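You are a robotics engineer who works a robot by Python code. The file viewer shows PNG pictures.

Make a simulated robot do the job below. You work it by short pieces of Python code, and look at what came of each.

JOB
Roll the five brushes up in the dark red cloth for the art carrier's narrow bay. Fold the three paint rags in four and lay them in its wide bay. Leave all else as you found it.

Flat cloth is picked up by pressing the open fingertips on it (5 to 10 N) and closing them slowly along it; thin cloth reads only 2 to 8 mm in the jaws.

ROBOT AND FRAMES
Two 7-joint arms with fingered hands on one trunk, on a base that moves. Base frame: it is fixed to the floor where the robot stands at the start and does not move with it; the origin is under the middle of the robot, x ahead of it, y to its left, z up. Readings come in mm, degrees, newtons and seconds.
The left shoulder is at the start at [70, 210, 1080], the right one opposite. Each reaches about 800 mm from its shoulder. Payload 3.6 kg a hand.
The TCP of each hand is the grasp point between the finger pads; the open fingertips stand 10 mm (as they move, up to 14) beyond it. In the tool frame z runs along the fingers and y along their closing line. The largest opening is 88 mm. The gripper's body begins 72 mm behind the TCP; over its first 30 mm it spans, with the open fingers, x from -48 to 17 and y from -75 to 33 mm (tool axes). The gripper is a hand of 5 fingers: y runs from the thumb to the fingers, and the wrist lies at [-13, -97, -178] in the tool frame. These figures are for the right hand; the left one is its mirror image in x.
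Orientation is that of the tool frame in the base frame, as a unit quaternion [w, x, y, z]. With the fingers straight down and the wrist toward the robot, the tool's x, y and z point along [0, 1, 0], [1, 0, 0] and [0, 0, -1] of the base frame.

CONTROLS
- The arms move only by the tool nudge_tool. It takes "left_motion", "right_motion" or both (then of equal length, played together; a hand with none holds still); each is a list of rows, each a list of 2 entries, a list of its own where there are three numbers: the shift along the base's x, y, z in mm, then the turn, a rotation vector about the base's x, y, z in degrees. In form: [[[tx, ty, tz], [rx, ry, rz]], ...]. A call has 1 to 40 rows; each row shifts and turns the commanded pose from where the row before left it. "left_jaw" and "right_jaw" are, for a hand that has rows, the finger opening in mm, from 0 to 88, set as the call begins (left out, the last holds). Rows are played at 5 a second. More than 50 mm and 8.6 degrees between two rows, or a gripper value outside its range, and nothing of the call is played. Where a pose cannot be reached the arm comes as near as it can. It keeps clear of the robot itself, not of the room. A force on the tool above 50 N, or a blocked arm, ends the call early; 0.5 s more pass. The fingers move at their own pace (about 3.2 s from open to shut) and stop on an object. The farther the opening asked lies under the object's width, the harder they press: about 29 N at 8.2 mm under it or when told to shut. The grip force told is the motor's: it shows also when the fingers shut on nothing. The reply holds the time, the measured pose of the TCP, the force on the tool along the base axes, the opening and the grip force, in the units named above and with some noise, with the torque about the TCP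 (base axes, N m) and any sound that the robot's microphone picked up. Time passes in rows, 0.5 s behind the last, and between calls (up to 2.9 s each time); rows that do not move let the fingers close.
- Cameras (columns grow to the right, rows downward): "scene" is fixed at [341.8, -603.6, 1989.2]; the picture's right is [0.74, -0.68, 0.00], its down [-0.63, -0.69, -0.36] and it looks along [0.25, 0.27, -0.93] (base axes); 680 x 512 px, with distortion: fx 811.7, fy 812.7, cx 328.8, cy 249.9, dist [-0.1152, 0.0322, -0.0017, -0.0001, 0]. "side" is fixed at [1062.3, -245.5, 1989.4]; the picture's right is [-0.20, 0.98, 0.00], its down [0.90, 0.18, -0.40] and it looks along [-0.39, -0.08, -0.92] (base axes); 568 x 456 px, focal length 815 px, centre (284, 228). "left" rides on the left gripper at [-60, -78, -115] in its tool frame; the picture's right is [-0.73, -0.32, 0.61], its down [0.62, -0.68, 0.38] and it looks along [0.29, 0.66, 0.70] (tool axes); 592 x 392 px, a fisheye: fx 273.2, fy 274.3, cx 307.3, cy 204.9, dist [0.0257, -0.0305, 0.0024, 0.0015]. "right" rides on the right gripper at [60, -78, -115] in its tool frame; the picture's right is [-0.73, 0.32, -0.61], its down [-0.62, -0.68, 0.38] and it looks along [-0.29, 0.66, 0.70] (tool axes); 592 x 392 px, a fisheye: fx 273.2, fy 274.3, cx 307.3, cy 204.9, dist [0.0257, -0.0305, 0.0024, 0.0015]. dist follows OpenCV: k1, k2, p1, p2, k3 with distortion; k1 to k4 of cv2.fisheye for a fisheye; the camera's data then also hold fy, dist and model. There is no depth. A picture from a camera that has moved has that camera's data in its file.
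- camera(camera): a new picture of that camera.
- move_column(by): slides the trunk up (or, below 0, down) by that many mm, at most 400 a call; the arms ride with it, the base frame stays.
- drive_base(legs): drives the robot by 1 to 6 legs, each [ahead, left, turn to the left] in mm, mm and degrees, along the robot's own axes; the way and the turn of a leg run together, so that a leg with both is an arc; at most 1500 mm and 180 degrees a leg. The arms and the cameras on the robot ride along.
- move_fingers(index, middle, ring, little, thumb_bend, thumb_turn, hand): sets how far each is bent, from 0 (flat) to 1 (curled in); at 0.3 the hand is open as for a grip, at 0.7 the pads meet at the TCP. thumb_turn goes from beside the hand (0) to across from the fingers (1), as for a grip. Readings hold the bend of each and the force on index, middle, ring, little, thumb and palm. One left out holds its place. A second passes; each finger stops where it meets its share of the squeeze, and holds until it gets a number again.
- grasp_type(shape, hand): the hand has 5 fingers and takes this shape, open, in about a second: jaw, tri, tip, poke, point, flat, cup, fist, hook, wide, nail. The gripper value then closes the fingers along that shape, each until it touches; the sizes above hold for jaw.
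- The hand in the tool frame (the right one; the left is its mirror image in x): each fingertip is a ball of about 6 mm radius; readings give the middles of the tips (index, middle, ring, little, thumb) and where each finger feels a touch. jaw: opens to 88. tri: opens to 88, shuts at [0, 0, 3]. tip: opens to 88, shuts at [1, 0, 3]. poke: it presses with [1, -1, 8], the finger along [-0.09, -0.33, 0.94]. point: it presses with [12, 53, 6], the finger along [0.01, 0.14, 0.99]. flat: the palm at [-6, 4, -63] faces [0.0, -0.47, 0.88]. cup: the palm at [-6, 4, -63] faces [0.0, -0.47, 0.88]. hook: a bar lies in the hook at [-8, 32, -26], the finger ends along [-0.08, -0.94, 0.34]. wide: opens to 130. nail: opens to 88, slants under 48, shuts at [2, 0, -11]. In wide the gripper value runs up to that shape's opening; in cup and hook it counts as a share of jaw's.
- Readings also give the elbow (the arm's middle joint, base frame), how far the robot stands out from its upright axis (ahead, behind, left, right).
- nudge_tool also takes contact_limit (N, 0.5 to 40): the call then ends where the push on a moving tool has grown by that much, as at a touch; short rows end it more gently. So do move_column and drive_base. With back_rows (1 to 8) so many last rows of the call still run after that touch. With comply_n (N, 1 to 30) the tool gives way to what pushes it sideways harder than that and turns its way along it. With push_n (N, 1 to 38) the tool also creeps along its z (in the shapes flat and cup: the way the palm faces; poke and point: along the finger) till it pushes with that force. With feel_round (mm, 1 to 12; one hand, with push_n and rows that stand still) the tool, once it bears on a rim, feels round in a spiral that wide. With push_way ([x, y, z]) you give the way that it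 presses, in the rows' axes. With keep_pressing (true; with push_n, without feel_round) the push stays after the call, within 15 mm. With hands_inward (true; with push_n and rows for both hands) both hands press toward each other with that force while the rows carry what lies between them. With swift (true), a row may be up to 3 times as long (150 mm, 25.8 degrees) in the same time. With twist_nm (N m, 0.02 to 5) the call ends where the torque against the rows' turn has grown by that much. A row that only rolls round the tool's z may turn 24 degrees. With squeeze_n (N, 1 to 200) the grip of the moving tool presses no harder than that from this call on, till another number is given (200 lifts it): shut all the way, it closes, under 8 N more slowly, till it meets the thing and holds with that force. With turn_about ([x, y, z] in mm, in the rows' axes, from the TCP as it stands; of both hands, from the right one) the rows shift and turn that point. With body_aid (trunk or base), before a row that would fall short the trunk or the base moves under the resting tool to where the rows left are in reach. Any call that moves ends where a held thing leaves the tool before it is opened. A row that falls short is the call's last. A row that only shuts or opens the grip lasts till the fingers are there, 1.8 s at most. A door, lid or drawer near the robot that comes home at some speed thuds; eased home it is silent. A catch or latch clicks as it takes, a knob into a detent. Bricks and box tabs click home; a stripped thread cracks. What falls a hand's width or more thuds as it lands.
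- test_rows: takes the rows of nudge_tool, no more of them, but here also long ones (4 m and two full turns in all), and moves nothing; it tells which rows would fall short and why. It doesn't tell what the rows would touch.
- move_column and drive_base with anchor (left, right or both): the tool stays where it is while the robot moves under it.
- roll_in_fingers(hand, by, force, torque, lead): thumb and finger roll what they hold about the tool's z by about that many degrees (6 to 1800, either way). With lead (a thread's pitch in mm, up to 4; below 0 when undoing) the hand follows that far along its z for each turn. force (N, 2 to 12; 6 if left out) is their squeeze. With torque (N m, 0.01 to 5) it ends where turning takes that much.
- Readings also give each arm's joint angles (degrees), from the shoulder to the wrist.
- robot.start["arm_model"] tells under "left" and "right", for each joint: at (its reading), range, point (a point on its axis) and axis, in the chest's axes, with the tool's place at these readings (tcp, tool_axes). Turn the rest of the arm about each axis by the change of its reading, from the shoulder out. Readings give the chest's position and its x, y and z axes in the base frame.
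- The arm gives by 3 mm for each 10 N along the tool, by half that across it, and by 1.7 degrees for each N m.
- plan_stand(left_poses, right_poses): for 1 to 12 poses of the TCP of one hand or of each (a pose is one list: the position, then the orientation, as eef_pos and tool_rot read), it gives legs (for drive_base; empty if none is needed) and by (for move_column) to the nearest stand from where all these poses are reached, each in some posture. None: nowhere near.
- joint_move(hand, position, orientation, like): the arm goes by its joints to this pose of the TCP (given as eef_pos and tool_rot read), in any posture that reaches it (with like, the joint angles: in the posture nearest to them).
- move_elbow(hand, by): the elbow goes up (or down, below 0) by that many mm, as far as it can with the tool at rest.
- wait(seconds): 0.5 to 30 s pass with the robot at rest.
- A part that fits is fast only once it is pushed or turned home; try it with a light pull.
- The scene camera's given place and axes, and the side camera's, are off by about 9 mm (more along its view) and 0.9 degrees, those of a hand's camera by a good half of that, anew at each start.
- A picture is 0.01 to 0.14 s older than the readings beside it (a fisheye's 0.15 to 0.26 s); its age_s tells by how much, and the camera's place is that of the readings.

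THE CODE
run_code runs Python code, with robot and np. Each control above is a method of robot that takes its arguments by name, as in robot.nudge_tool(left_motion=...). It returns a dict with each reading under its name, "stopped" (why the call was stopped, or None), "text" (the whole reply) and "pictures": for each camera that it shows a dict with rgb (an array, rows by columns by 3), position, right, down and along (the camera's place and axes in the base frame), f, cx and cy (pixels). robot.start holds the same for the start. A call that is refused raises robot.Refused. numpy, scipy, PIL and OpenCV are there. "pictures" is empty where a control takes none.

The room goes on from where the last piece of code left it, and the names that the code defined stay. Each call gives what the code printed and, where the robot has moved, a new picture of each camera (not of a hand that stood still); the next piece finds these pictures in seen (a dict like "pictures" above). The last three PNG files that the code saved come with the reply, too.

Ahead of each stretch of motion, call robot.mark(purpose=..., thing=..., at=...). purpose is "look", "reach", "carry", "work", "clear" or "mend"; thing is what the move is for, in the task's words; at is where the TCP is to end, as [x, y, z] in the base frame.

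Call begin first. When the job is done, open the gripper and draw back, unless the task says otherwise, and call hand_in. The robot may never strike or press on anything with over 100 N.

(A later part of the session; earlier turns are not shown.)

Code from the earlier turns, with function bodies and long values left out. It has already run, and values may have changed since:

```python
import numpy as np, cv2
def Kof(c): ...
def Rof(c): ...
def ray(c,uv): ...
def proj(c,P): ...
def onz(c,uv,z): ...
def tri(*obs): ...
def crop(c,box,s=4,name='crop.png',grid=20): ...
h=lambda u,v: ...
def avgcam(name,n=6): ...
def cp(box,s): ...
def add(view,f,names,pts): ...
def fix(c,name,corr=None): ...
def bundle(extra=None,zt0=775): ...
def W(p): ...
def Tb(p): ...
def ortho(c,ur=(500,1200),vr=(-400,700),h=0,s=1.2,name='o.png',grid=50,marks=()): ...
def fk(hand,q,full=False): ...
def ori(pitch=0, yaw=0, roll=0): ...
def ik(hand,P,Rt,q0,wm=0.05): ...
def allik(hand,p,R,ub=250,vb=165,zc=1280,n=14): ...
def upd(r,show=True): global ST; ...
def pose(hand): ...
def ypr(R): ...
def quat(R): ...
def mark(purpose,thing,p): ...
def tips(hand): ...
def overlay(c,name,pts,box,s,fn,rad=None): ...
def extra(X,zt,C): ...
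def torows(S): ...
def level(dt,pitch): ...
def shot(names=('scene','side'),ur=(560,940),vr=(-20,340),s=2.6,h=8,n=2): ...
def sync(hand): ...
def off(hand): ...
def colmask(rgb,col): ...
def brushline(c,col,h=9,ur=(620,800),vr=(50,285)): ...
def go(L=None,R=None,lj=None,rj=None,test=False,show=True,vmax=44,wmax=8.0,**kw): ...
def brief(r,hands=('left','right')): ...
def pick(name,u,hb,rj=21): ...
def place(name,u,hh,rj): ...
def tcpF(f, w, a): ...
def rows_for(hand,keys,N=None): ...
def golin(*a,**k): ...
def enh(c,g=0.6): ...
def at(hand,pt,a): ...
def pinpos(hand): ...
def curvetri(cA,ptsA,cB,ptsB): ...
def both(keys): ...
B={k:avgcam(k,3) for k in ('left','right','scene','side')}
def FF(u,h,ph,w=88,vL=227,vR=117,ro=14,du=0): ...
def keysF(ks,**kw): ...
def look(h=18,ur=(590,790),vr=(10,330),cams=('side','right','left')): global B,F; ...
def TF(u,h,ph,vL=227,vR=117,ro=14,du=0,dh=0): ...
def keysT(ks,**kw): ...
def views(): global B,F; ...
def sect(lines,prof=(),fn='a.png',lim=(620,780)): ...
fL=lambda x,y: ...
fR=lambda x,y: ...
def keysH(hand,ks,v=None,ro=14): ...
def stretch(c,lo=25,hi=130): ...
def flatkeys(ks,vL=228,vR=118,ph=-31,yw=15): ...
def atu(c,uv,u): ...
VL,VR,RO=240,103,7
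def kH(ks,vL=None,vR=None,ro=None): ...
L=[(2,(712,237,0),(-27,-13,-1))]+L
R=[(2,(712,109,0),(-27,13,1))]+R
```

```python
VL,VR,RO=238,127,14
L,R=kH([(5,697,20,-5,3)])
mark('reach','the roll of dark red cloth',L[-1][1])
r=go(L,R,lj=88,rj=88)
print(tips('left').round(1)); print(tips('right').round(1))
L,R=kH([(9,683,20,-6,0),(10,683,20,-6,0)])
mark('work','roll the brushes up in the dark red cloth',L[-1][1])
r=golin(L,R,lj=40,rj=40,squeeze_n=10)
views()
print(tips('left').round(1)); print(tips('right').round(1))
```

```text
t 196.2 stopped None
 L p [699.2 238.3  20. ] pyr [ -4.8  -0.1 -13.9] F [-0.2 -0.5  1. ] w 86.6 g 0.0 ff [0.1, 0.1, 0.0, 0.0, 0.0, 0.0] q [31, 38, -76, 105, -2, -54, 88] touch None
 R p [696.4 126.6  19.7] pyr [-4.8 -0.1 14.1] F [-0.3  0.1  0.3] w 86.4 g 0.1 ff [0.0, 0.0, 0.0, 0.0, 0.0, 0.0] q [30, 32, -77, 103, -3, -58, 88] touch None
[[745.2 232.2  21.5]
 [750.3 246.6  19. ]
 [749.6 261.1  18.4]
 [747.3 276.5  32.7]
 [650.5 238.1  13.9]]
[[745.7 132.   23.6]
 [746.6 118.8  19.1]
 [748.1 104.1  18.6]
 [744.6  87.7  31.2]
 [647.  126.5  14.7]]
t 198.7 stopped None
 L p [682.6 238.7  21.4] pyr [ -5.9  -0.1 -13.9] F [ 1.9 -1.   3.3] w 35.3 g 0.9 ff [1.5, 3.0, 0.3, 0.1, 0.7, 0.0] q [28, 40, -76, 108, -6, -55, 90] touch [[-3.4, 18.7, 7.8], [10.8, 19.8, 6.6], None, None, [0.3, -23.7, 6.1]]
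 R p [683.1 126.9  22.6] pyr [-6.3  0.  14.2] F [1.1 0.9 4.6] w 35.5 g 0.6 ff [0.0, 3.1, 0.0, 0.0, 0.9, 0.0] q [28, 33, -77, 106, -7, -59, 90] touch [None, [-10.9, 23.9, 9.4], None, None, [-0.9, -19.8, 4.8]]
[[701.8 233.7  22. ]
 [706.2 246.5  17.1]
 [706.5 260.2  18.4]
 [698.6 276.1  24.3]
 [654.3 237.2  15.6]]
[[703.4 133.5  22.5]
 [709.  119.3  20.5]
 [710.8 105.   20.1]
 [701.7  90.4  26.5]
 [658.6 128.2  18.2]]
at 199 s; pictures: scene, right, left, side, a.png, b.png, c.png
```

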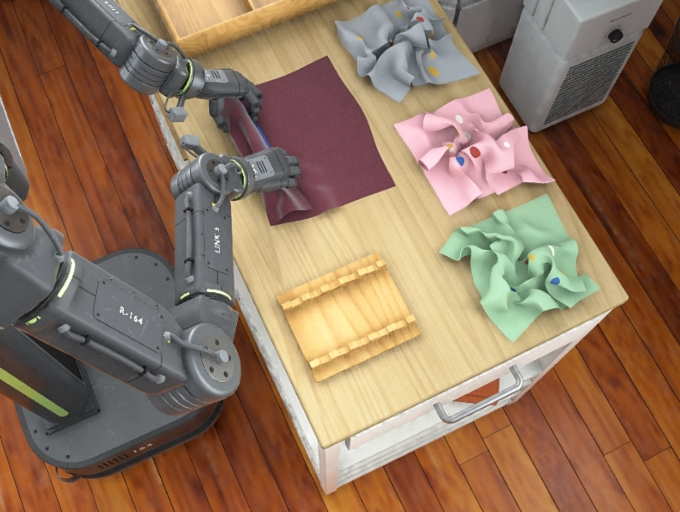

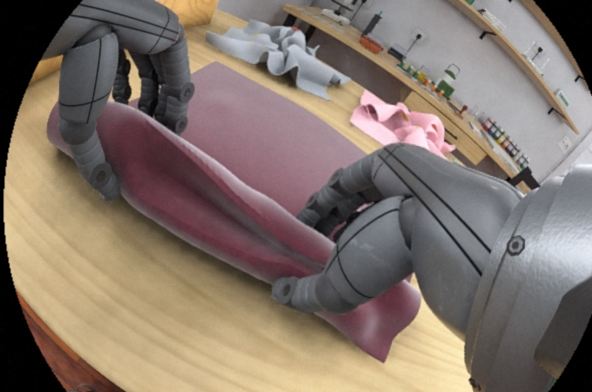

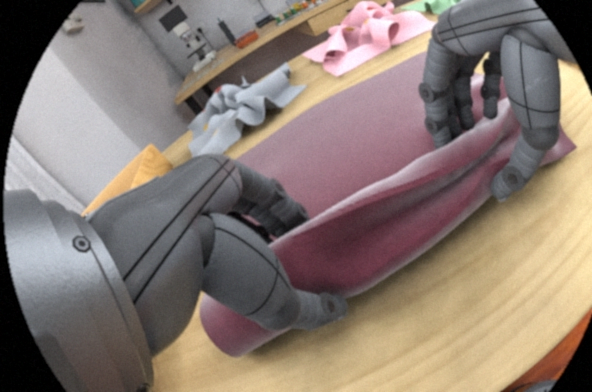

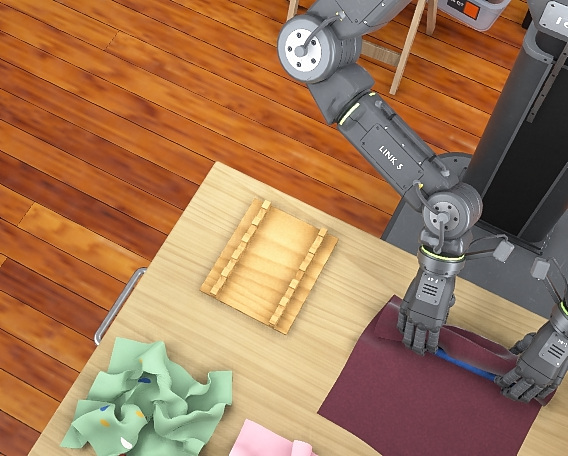

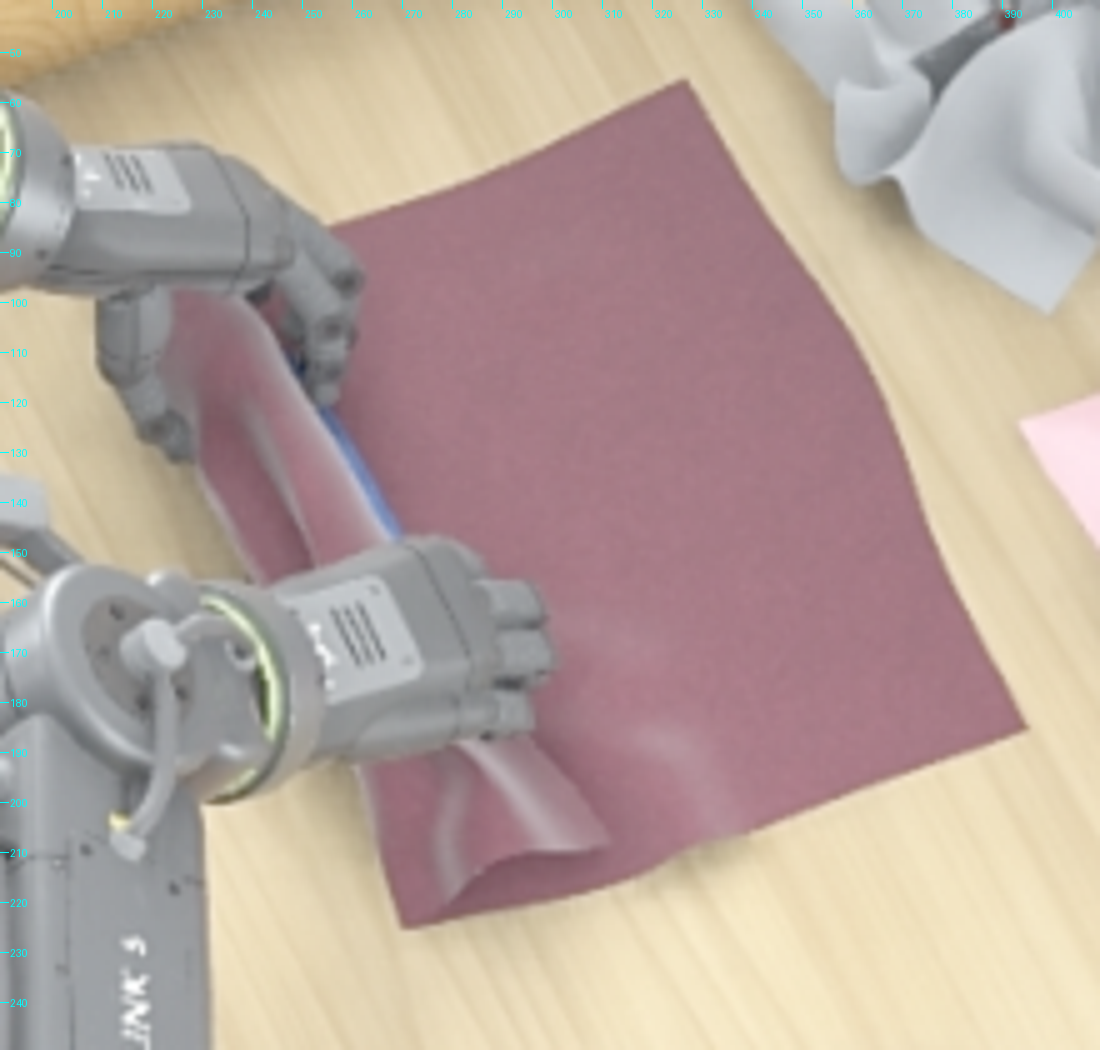

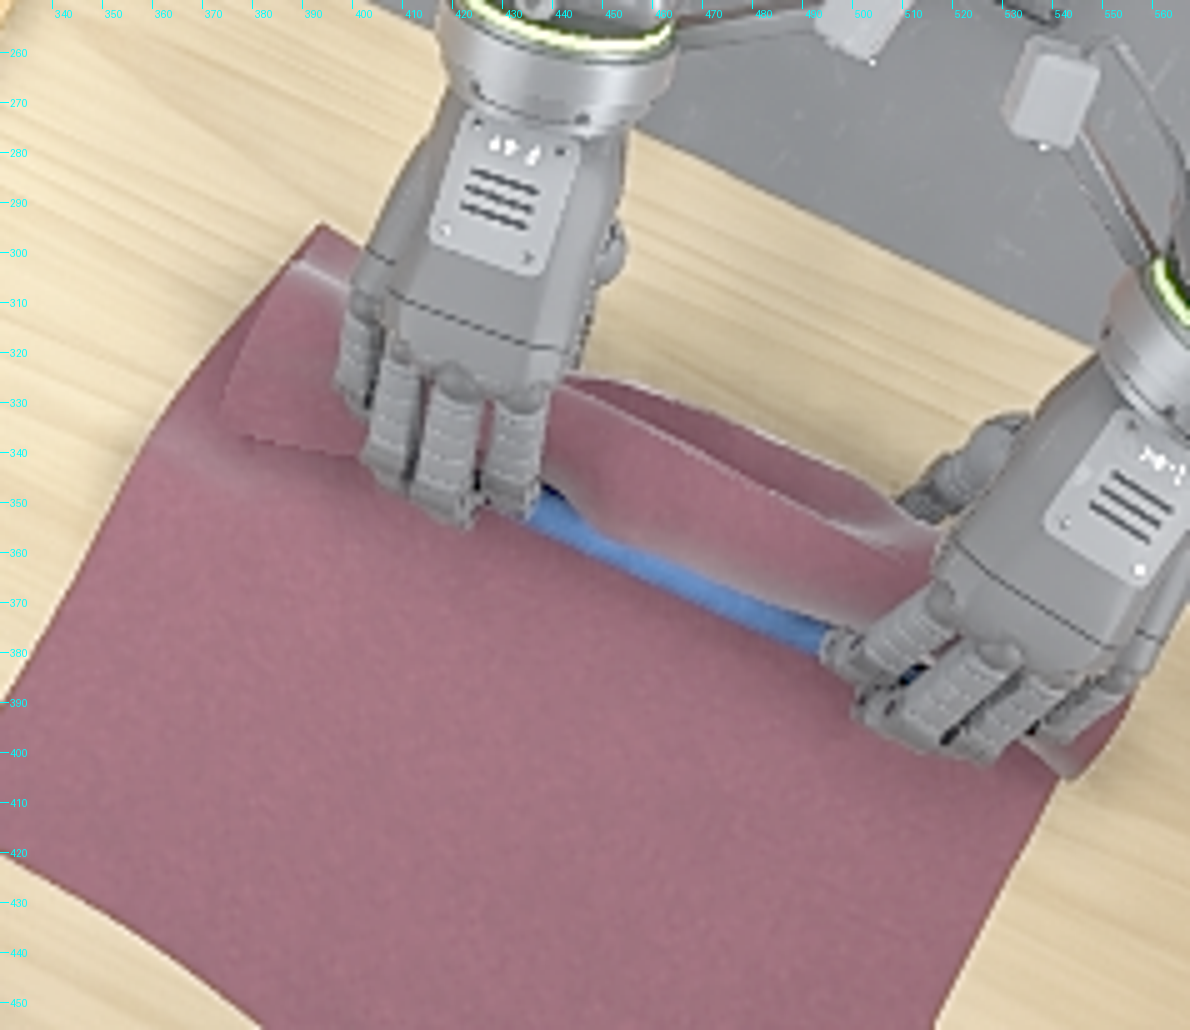

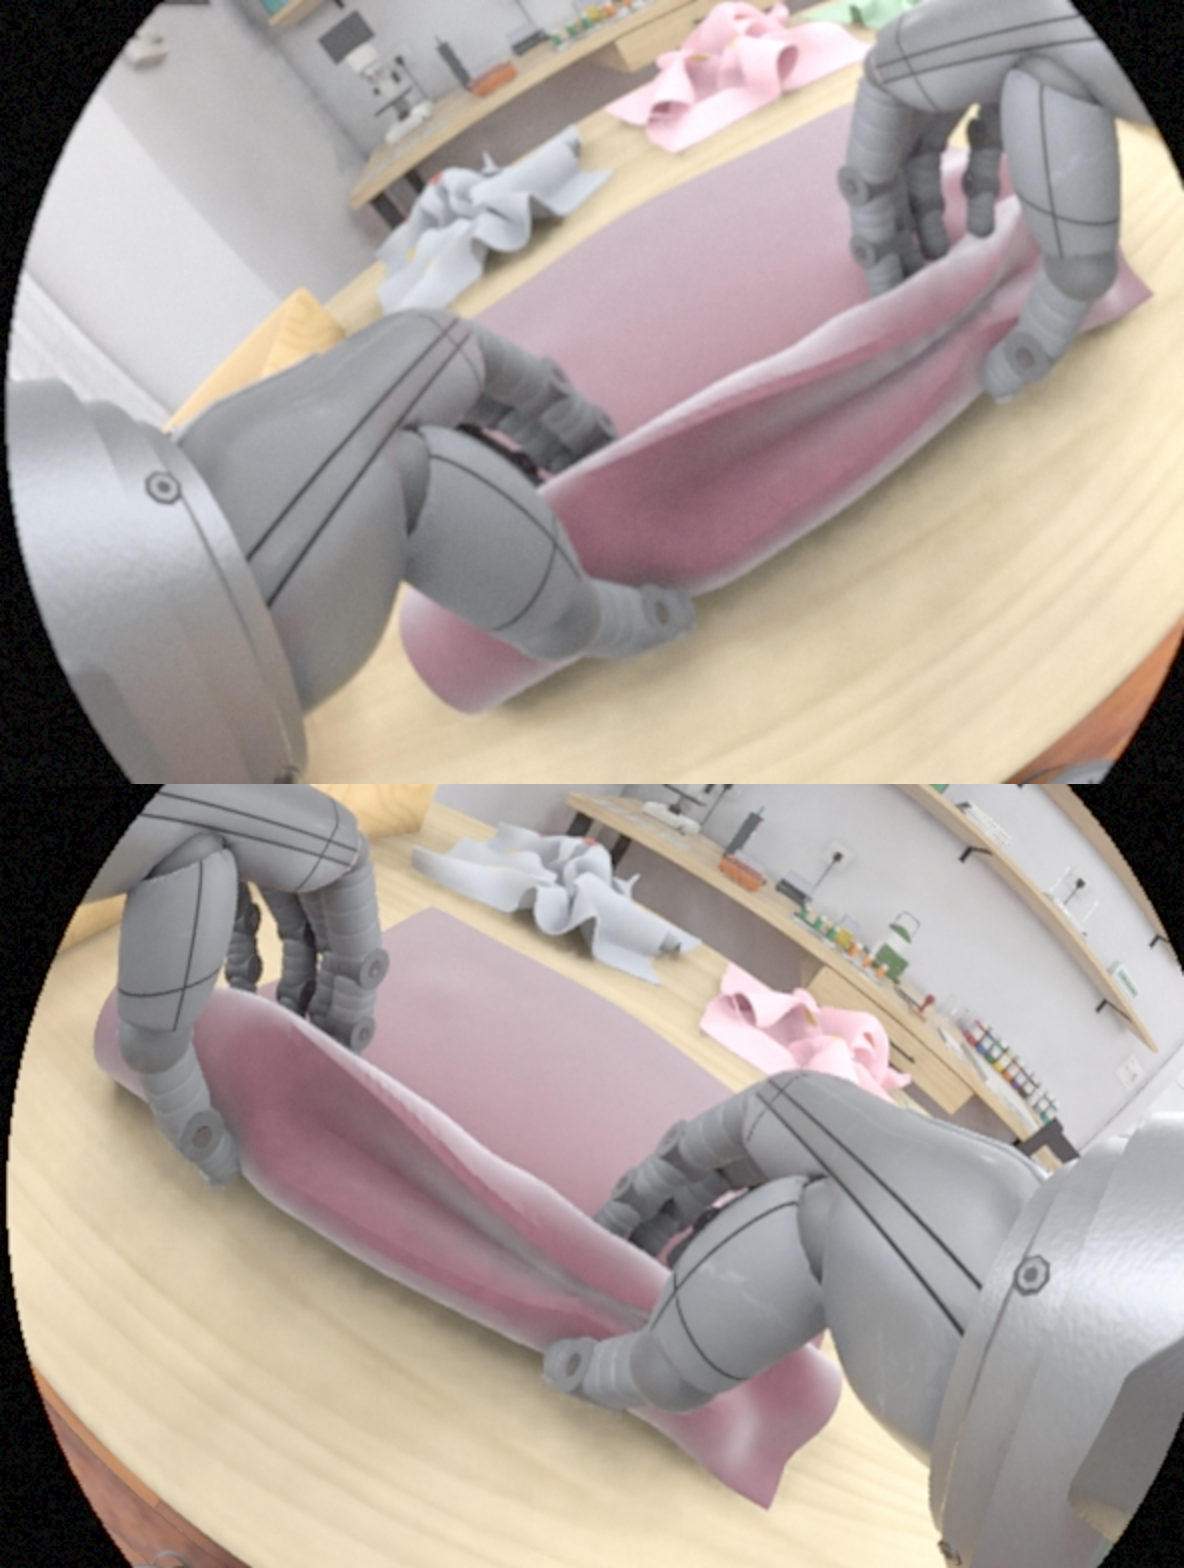

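```python
crop(enh(B['right'],.6),(40,60,440,390),3,'b.png'); crop(enh(B['left'],.6),(180,60,580,370),3,'c.png')
lines=[('side',[(460,335)]),('side',[(490,350)]),('side',[(470,330)]),('side',[(470,362)]),('side',[(470,366)]),('side',[(470,371)]),
       ('scene',[(246,138)]),('scene',[(237,148)]),('scene',[(259,133)]),('scene',[(264,138)]),
       ('right',[(190,150)]),('right',[(230,185)]),('right',[(215,200)]),('right',[(190,240)]),('right',[(240,168)]),
       ('left',[(350,205)]),('left',[(400,183)]),('left',[(400,212)]),('left',[(405,255)])]
sect(lines,lim=(630,760))
```

```text
at 199 s; pictures: b.png, c.png, a.png
```

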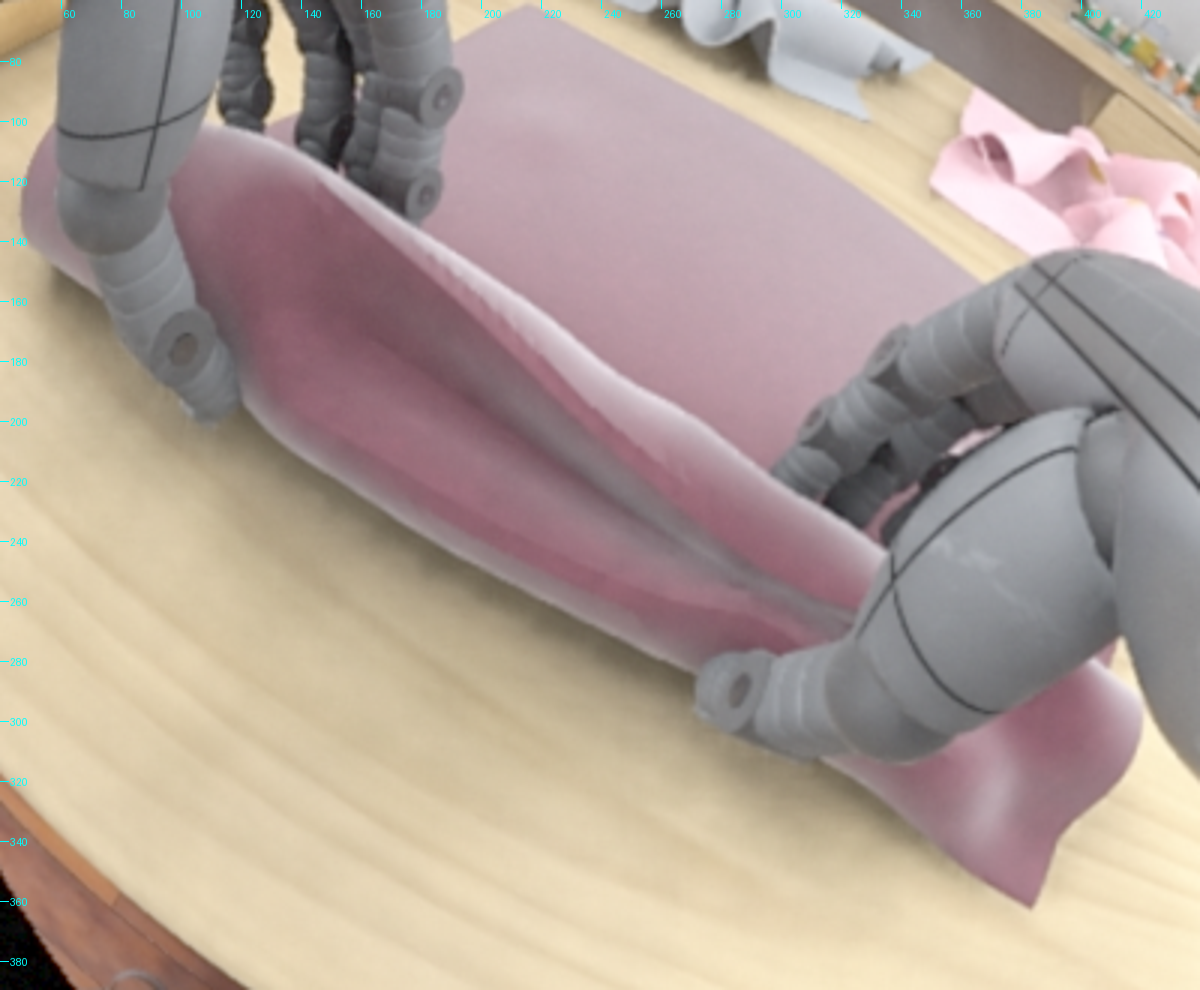

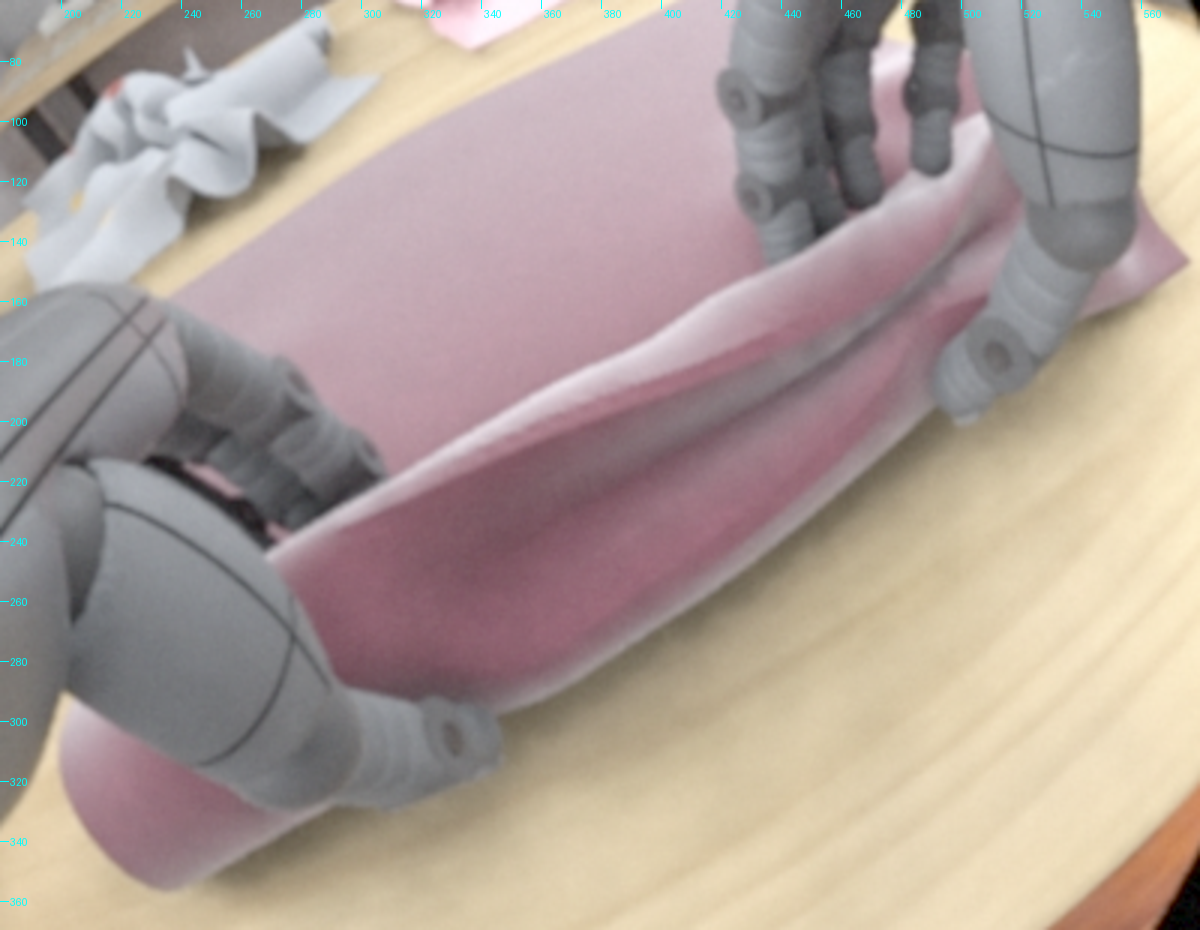

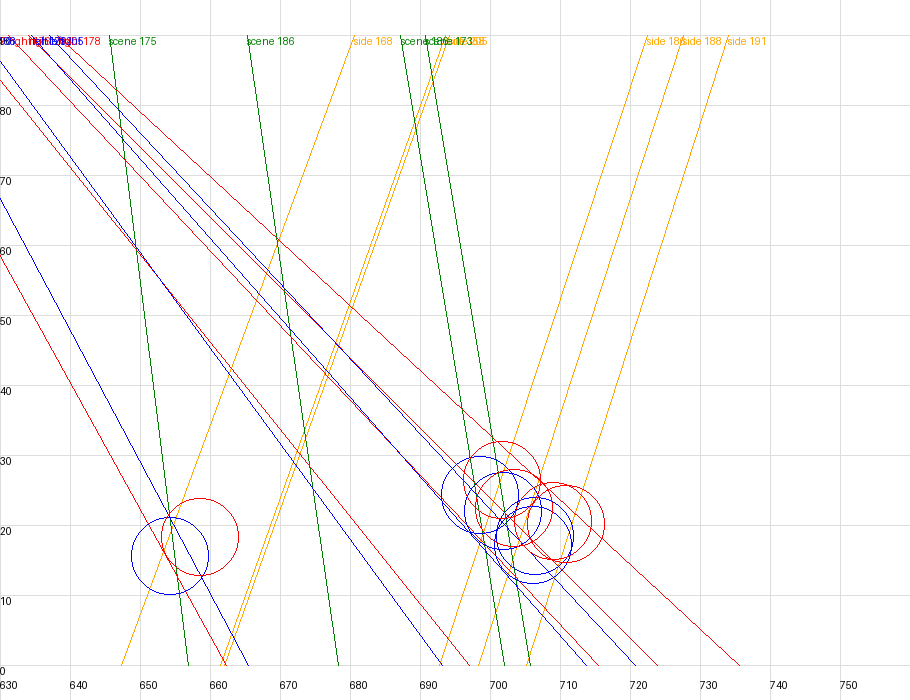

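```python
L,R=kH([(1,684,25,-8,0),(2,687,27,-8,0),(10,712,27,-5,0)])
mark('mend','lay the flap over all five brushes again',L[-1][1])
r=golin(L,R,lj=88,rj=88)
views()
print(tips('left').round(1)); print(tips('right').round(1))
```

```text
t 201.4 stopped None
 L p [711.7 238.7  27. ] pyr [ -5.   -0.2 -14.2] F [-0.3 -1.7  0.4] w 81.8 g 0.1 ff [0.0, 0.1, 0.0, 0.0, 0.0, 0.0] q [32, 38, -75, 104, 0, -54, 87] touch None
 R p [712.  127.5  27.2] pyr [-4.9 -0.  14. ] F [-0.6  0.   0.1] w 86.4 g 0.1 ff [0.0, 0.0, 0.0, 0.0, 0.0, 0.0] q [33, 32, -76, 102, -1, -58, 87] touch None
[[759.4 233.3  29.6]
 [761.5 246.3  26.9]
 [761.5 261.2  25.4]
 [759.7 278.7  38. ]
 [662.  238.6  21.7]]
[[760.7 133.4  30.8]
 [762.4 119.5  25.1]
 [762.  105.3  25.5]
 [759.5  88.4  37.4]
 [662.  128.2  21.4]]
at 203 s; pictures: scene, right, left, side, a.png, b.png, c.png
```

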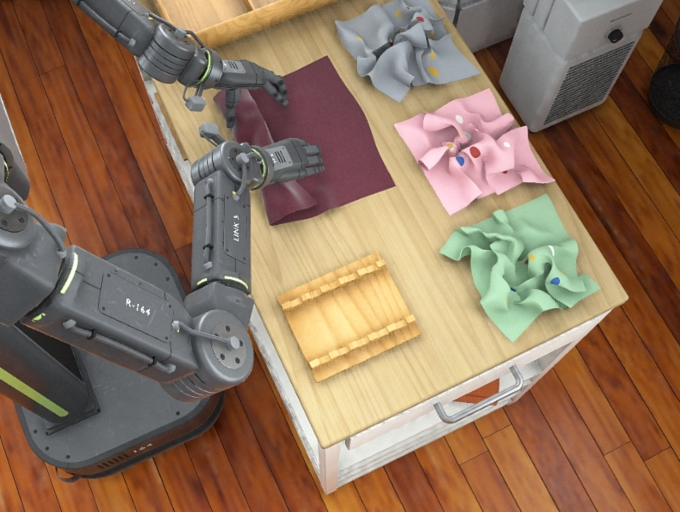

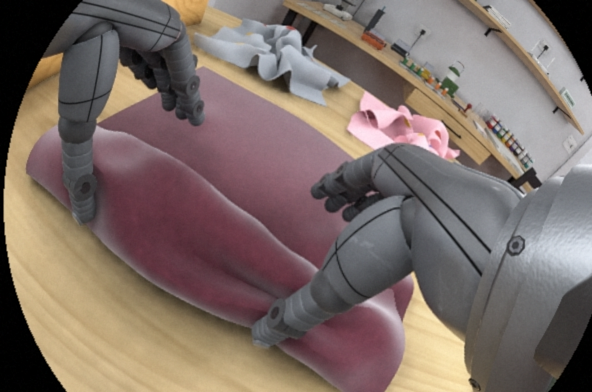

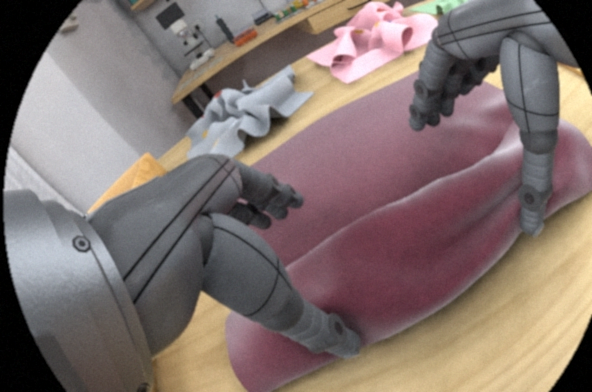

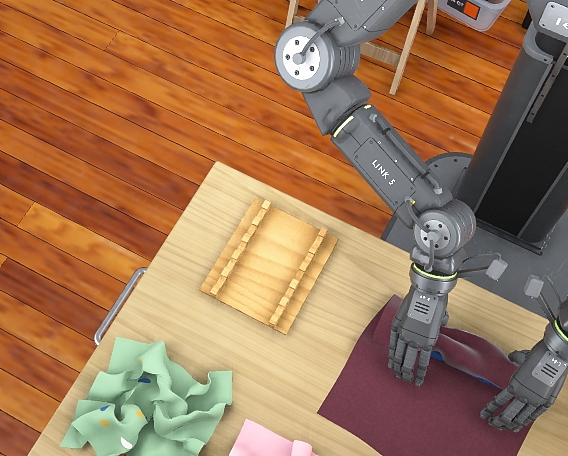

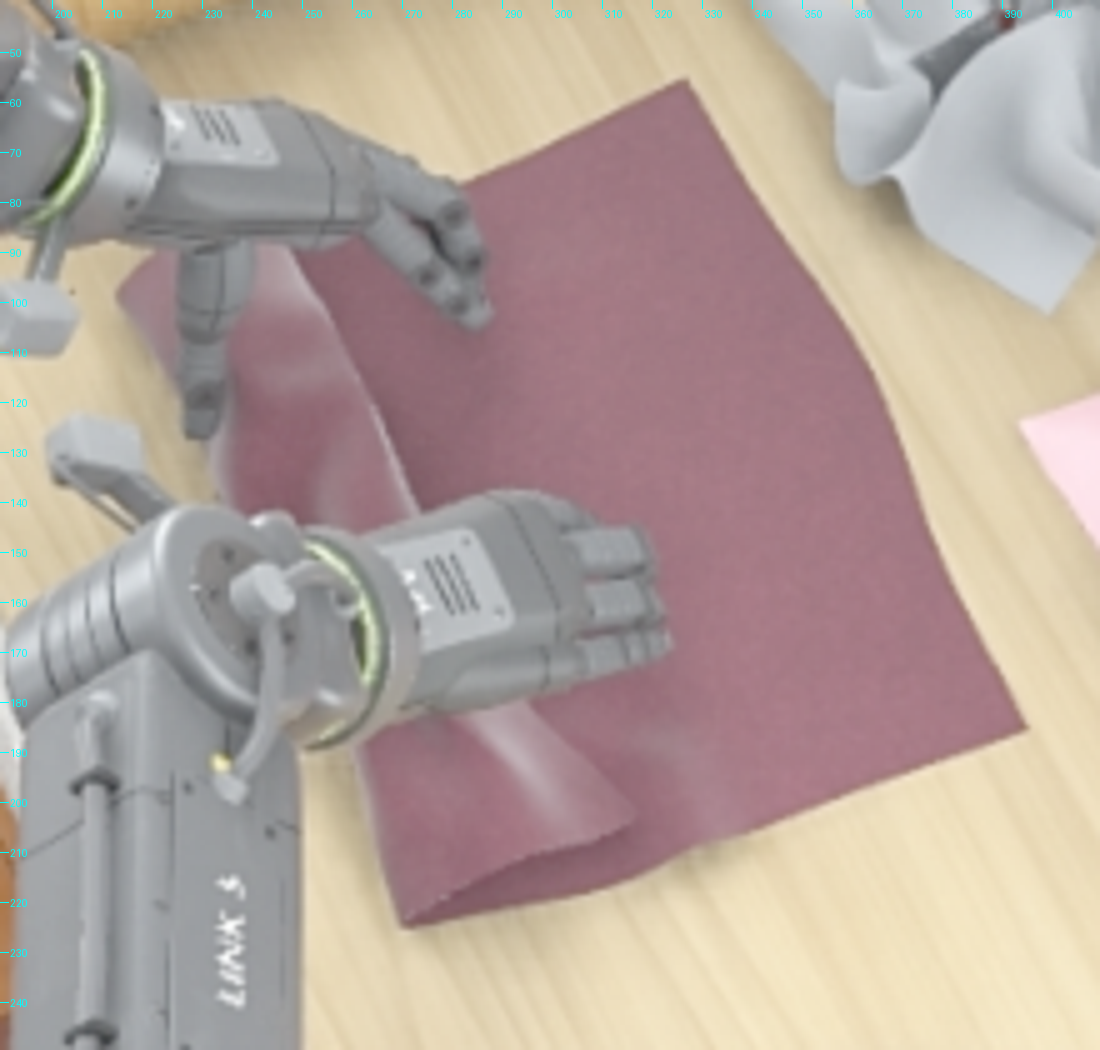

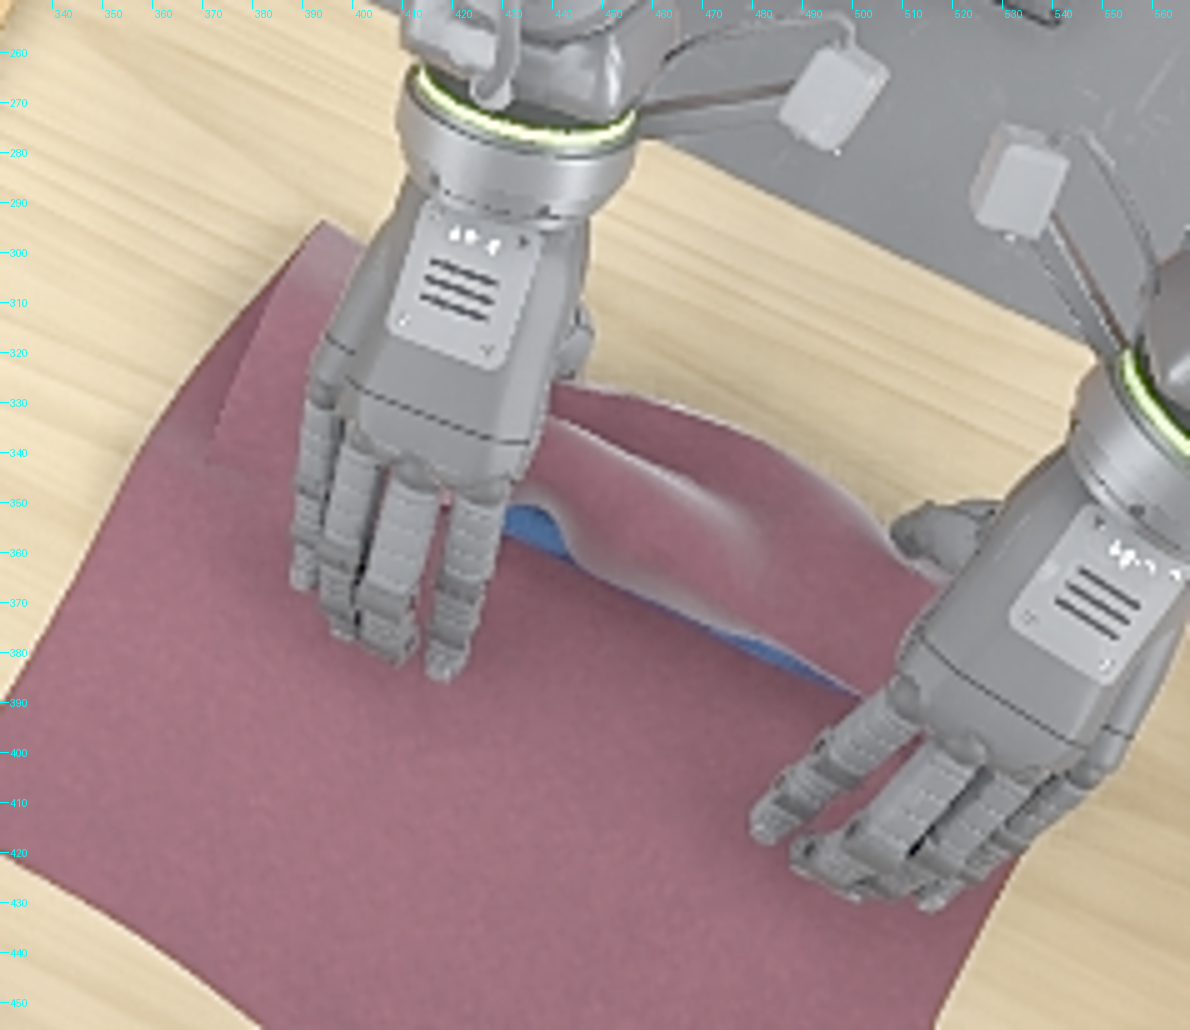

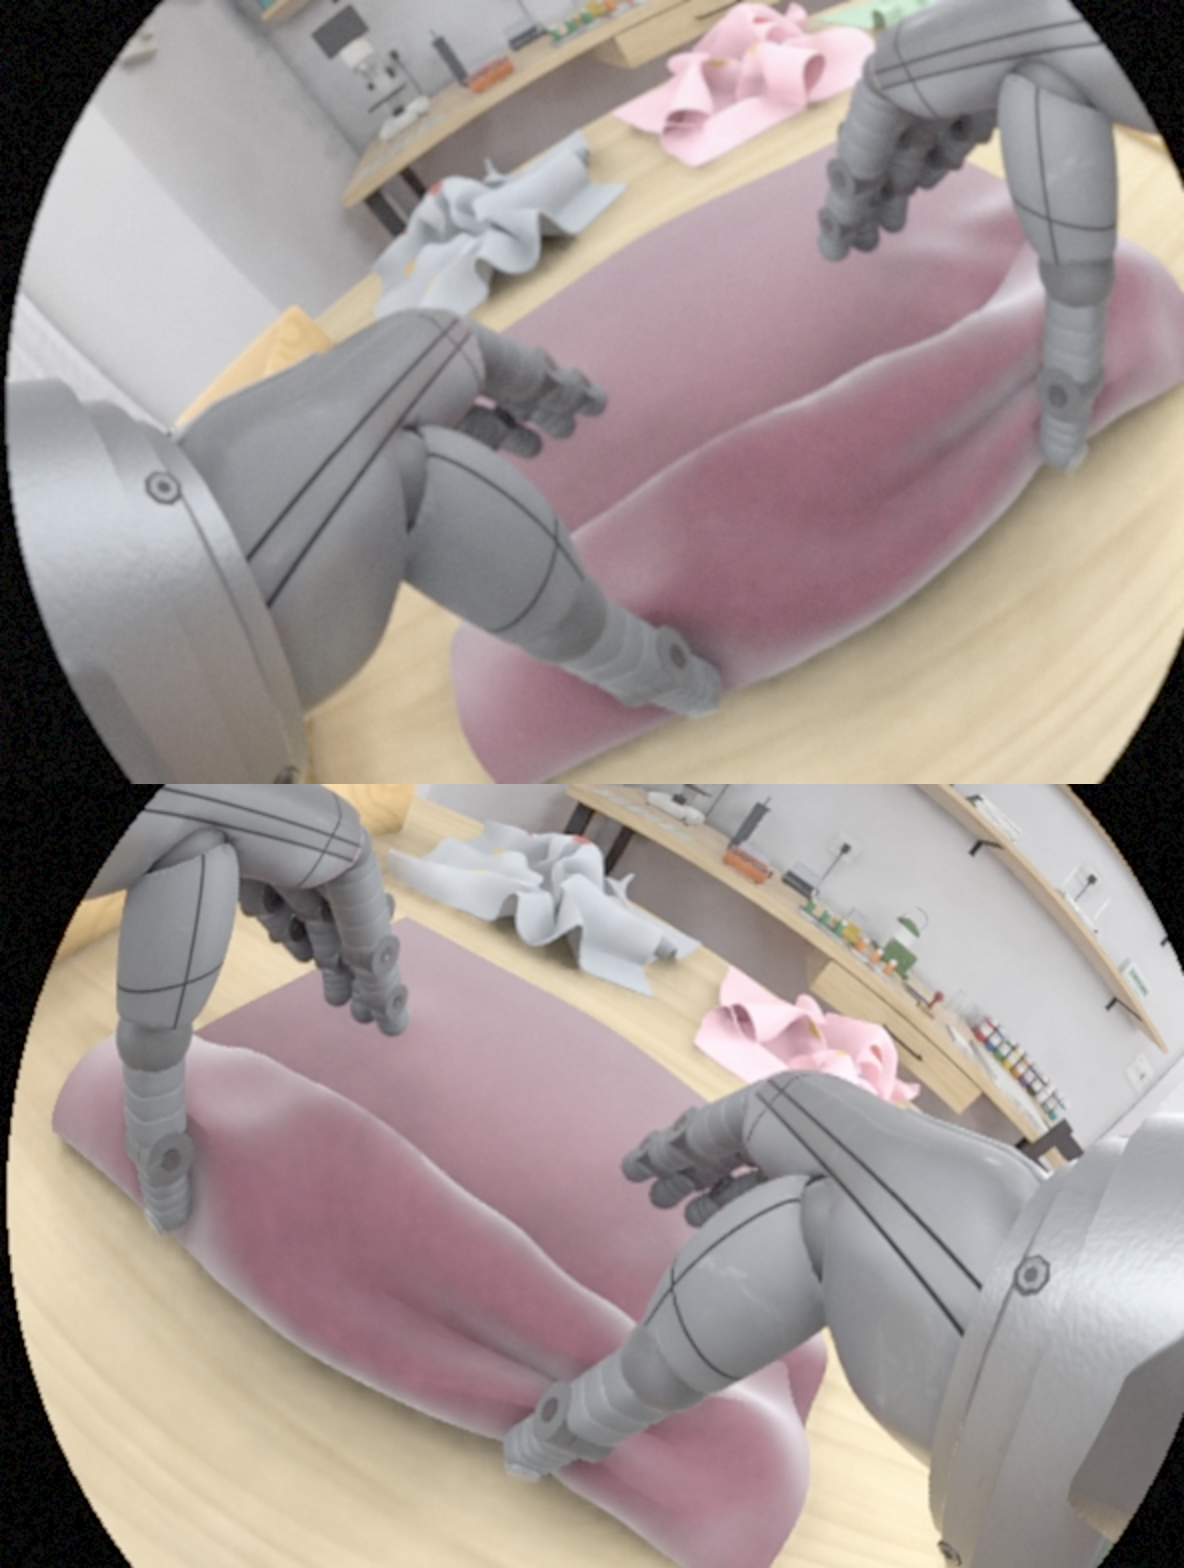

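```python
L,R=kH([(7,733,29,-5,0),(8,733,29,-5,0)])
mark('work','roll the brushes up in the dark red cloth',L[-1][1])
r=golin(L,R,lj=52,rj=52)
views()
print(tips('left').round(1)); print(tips('right').round(1))
```

```text
t 204.7 stopped None
 L p [732.6 239.   28.8] pyr [ -5.   -0.2 -14.2] F [-1.  -0.5  0.3] w 52.1 g 0.0 ff [0.0, 0.0, 0.1, 0.0, 0.1, 0.0] q [34, 37, -74, 101, 3, -52, 85] touch None
 R p [732.9 126.8  29.1] pyr [-5.  -0.  13.9] F [-1.2  0.6  0.1] w 52.8 g 0.1 ff [0.0, 0.0, 0.0, 0.1, 0.0, 0.0] q [34, 31, -76, 98, 2, -56, 85] touch None
[[764.6 233.3  29.8]
 [764.6 247.1  26.5]
 [765.1 261.8  26. ]
 [767.3 276.2  32.9]
 [699.5 239.1  23.6]]
[[765.4 132.3  29.9]
 [765.  118.1  26.3]
 [764.9 104.8  26.4]
 [766.7  91.4  33.4]
 [698.4 127.3  24.5]]
at 205 s; pictures: scene, right, left, side, a.png, b.png, c.png
```

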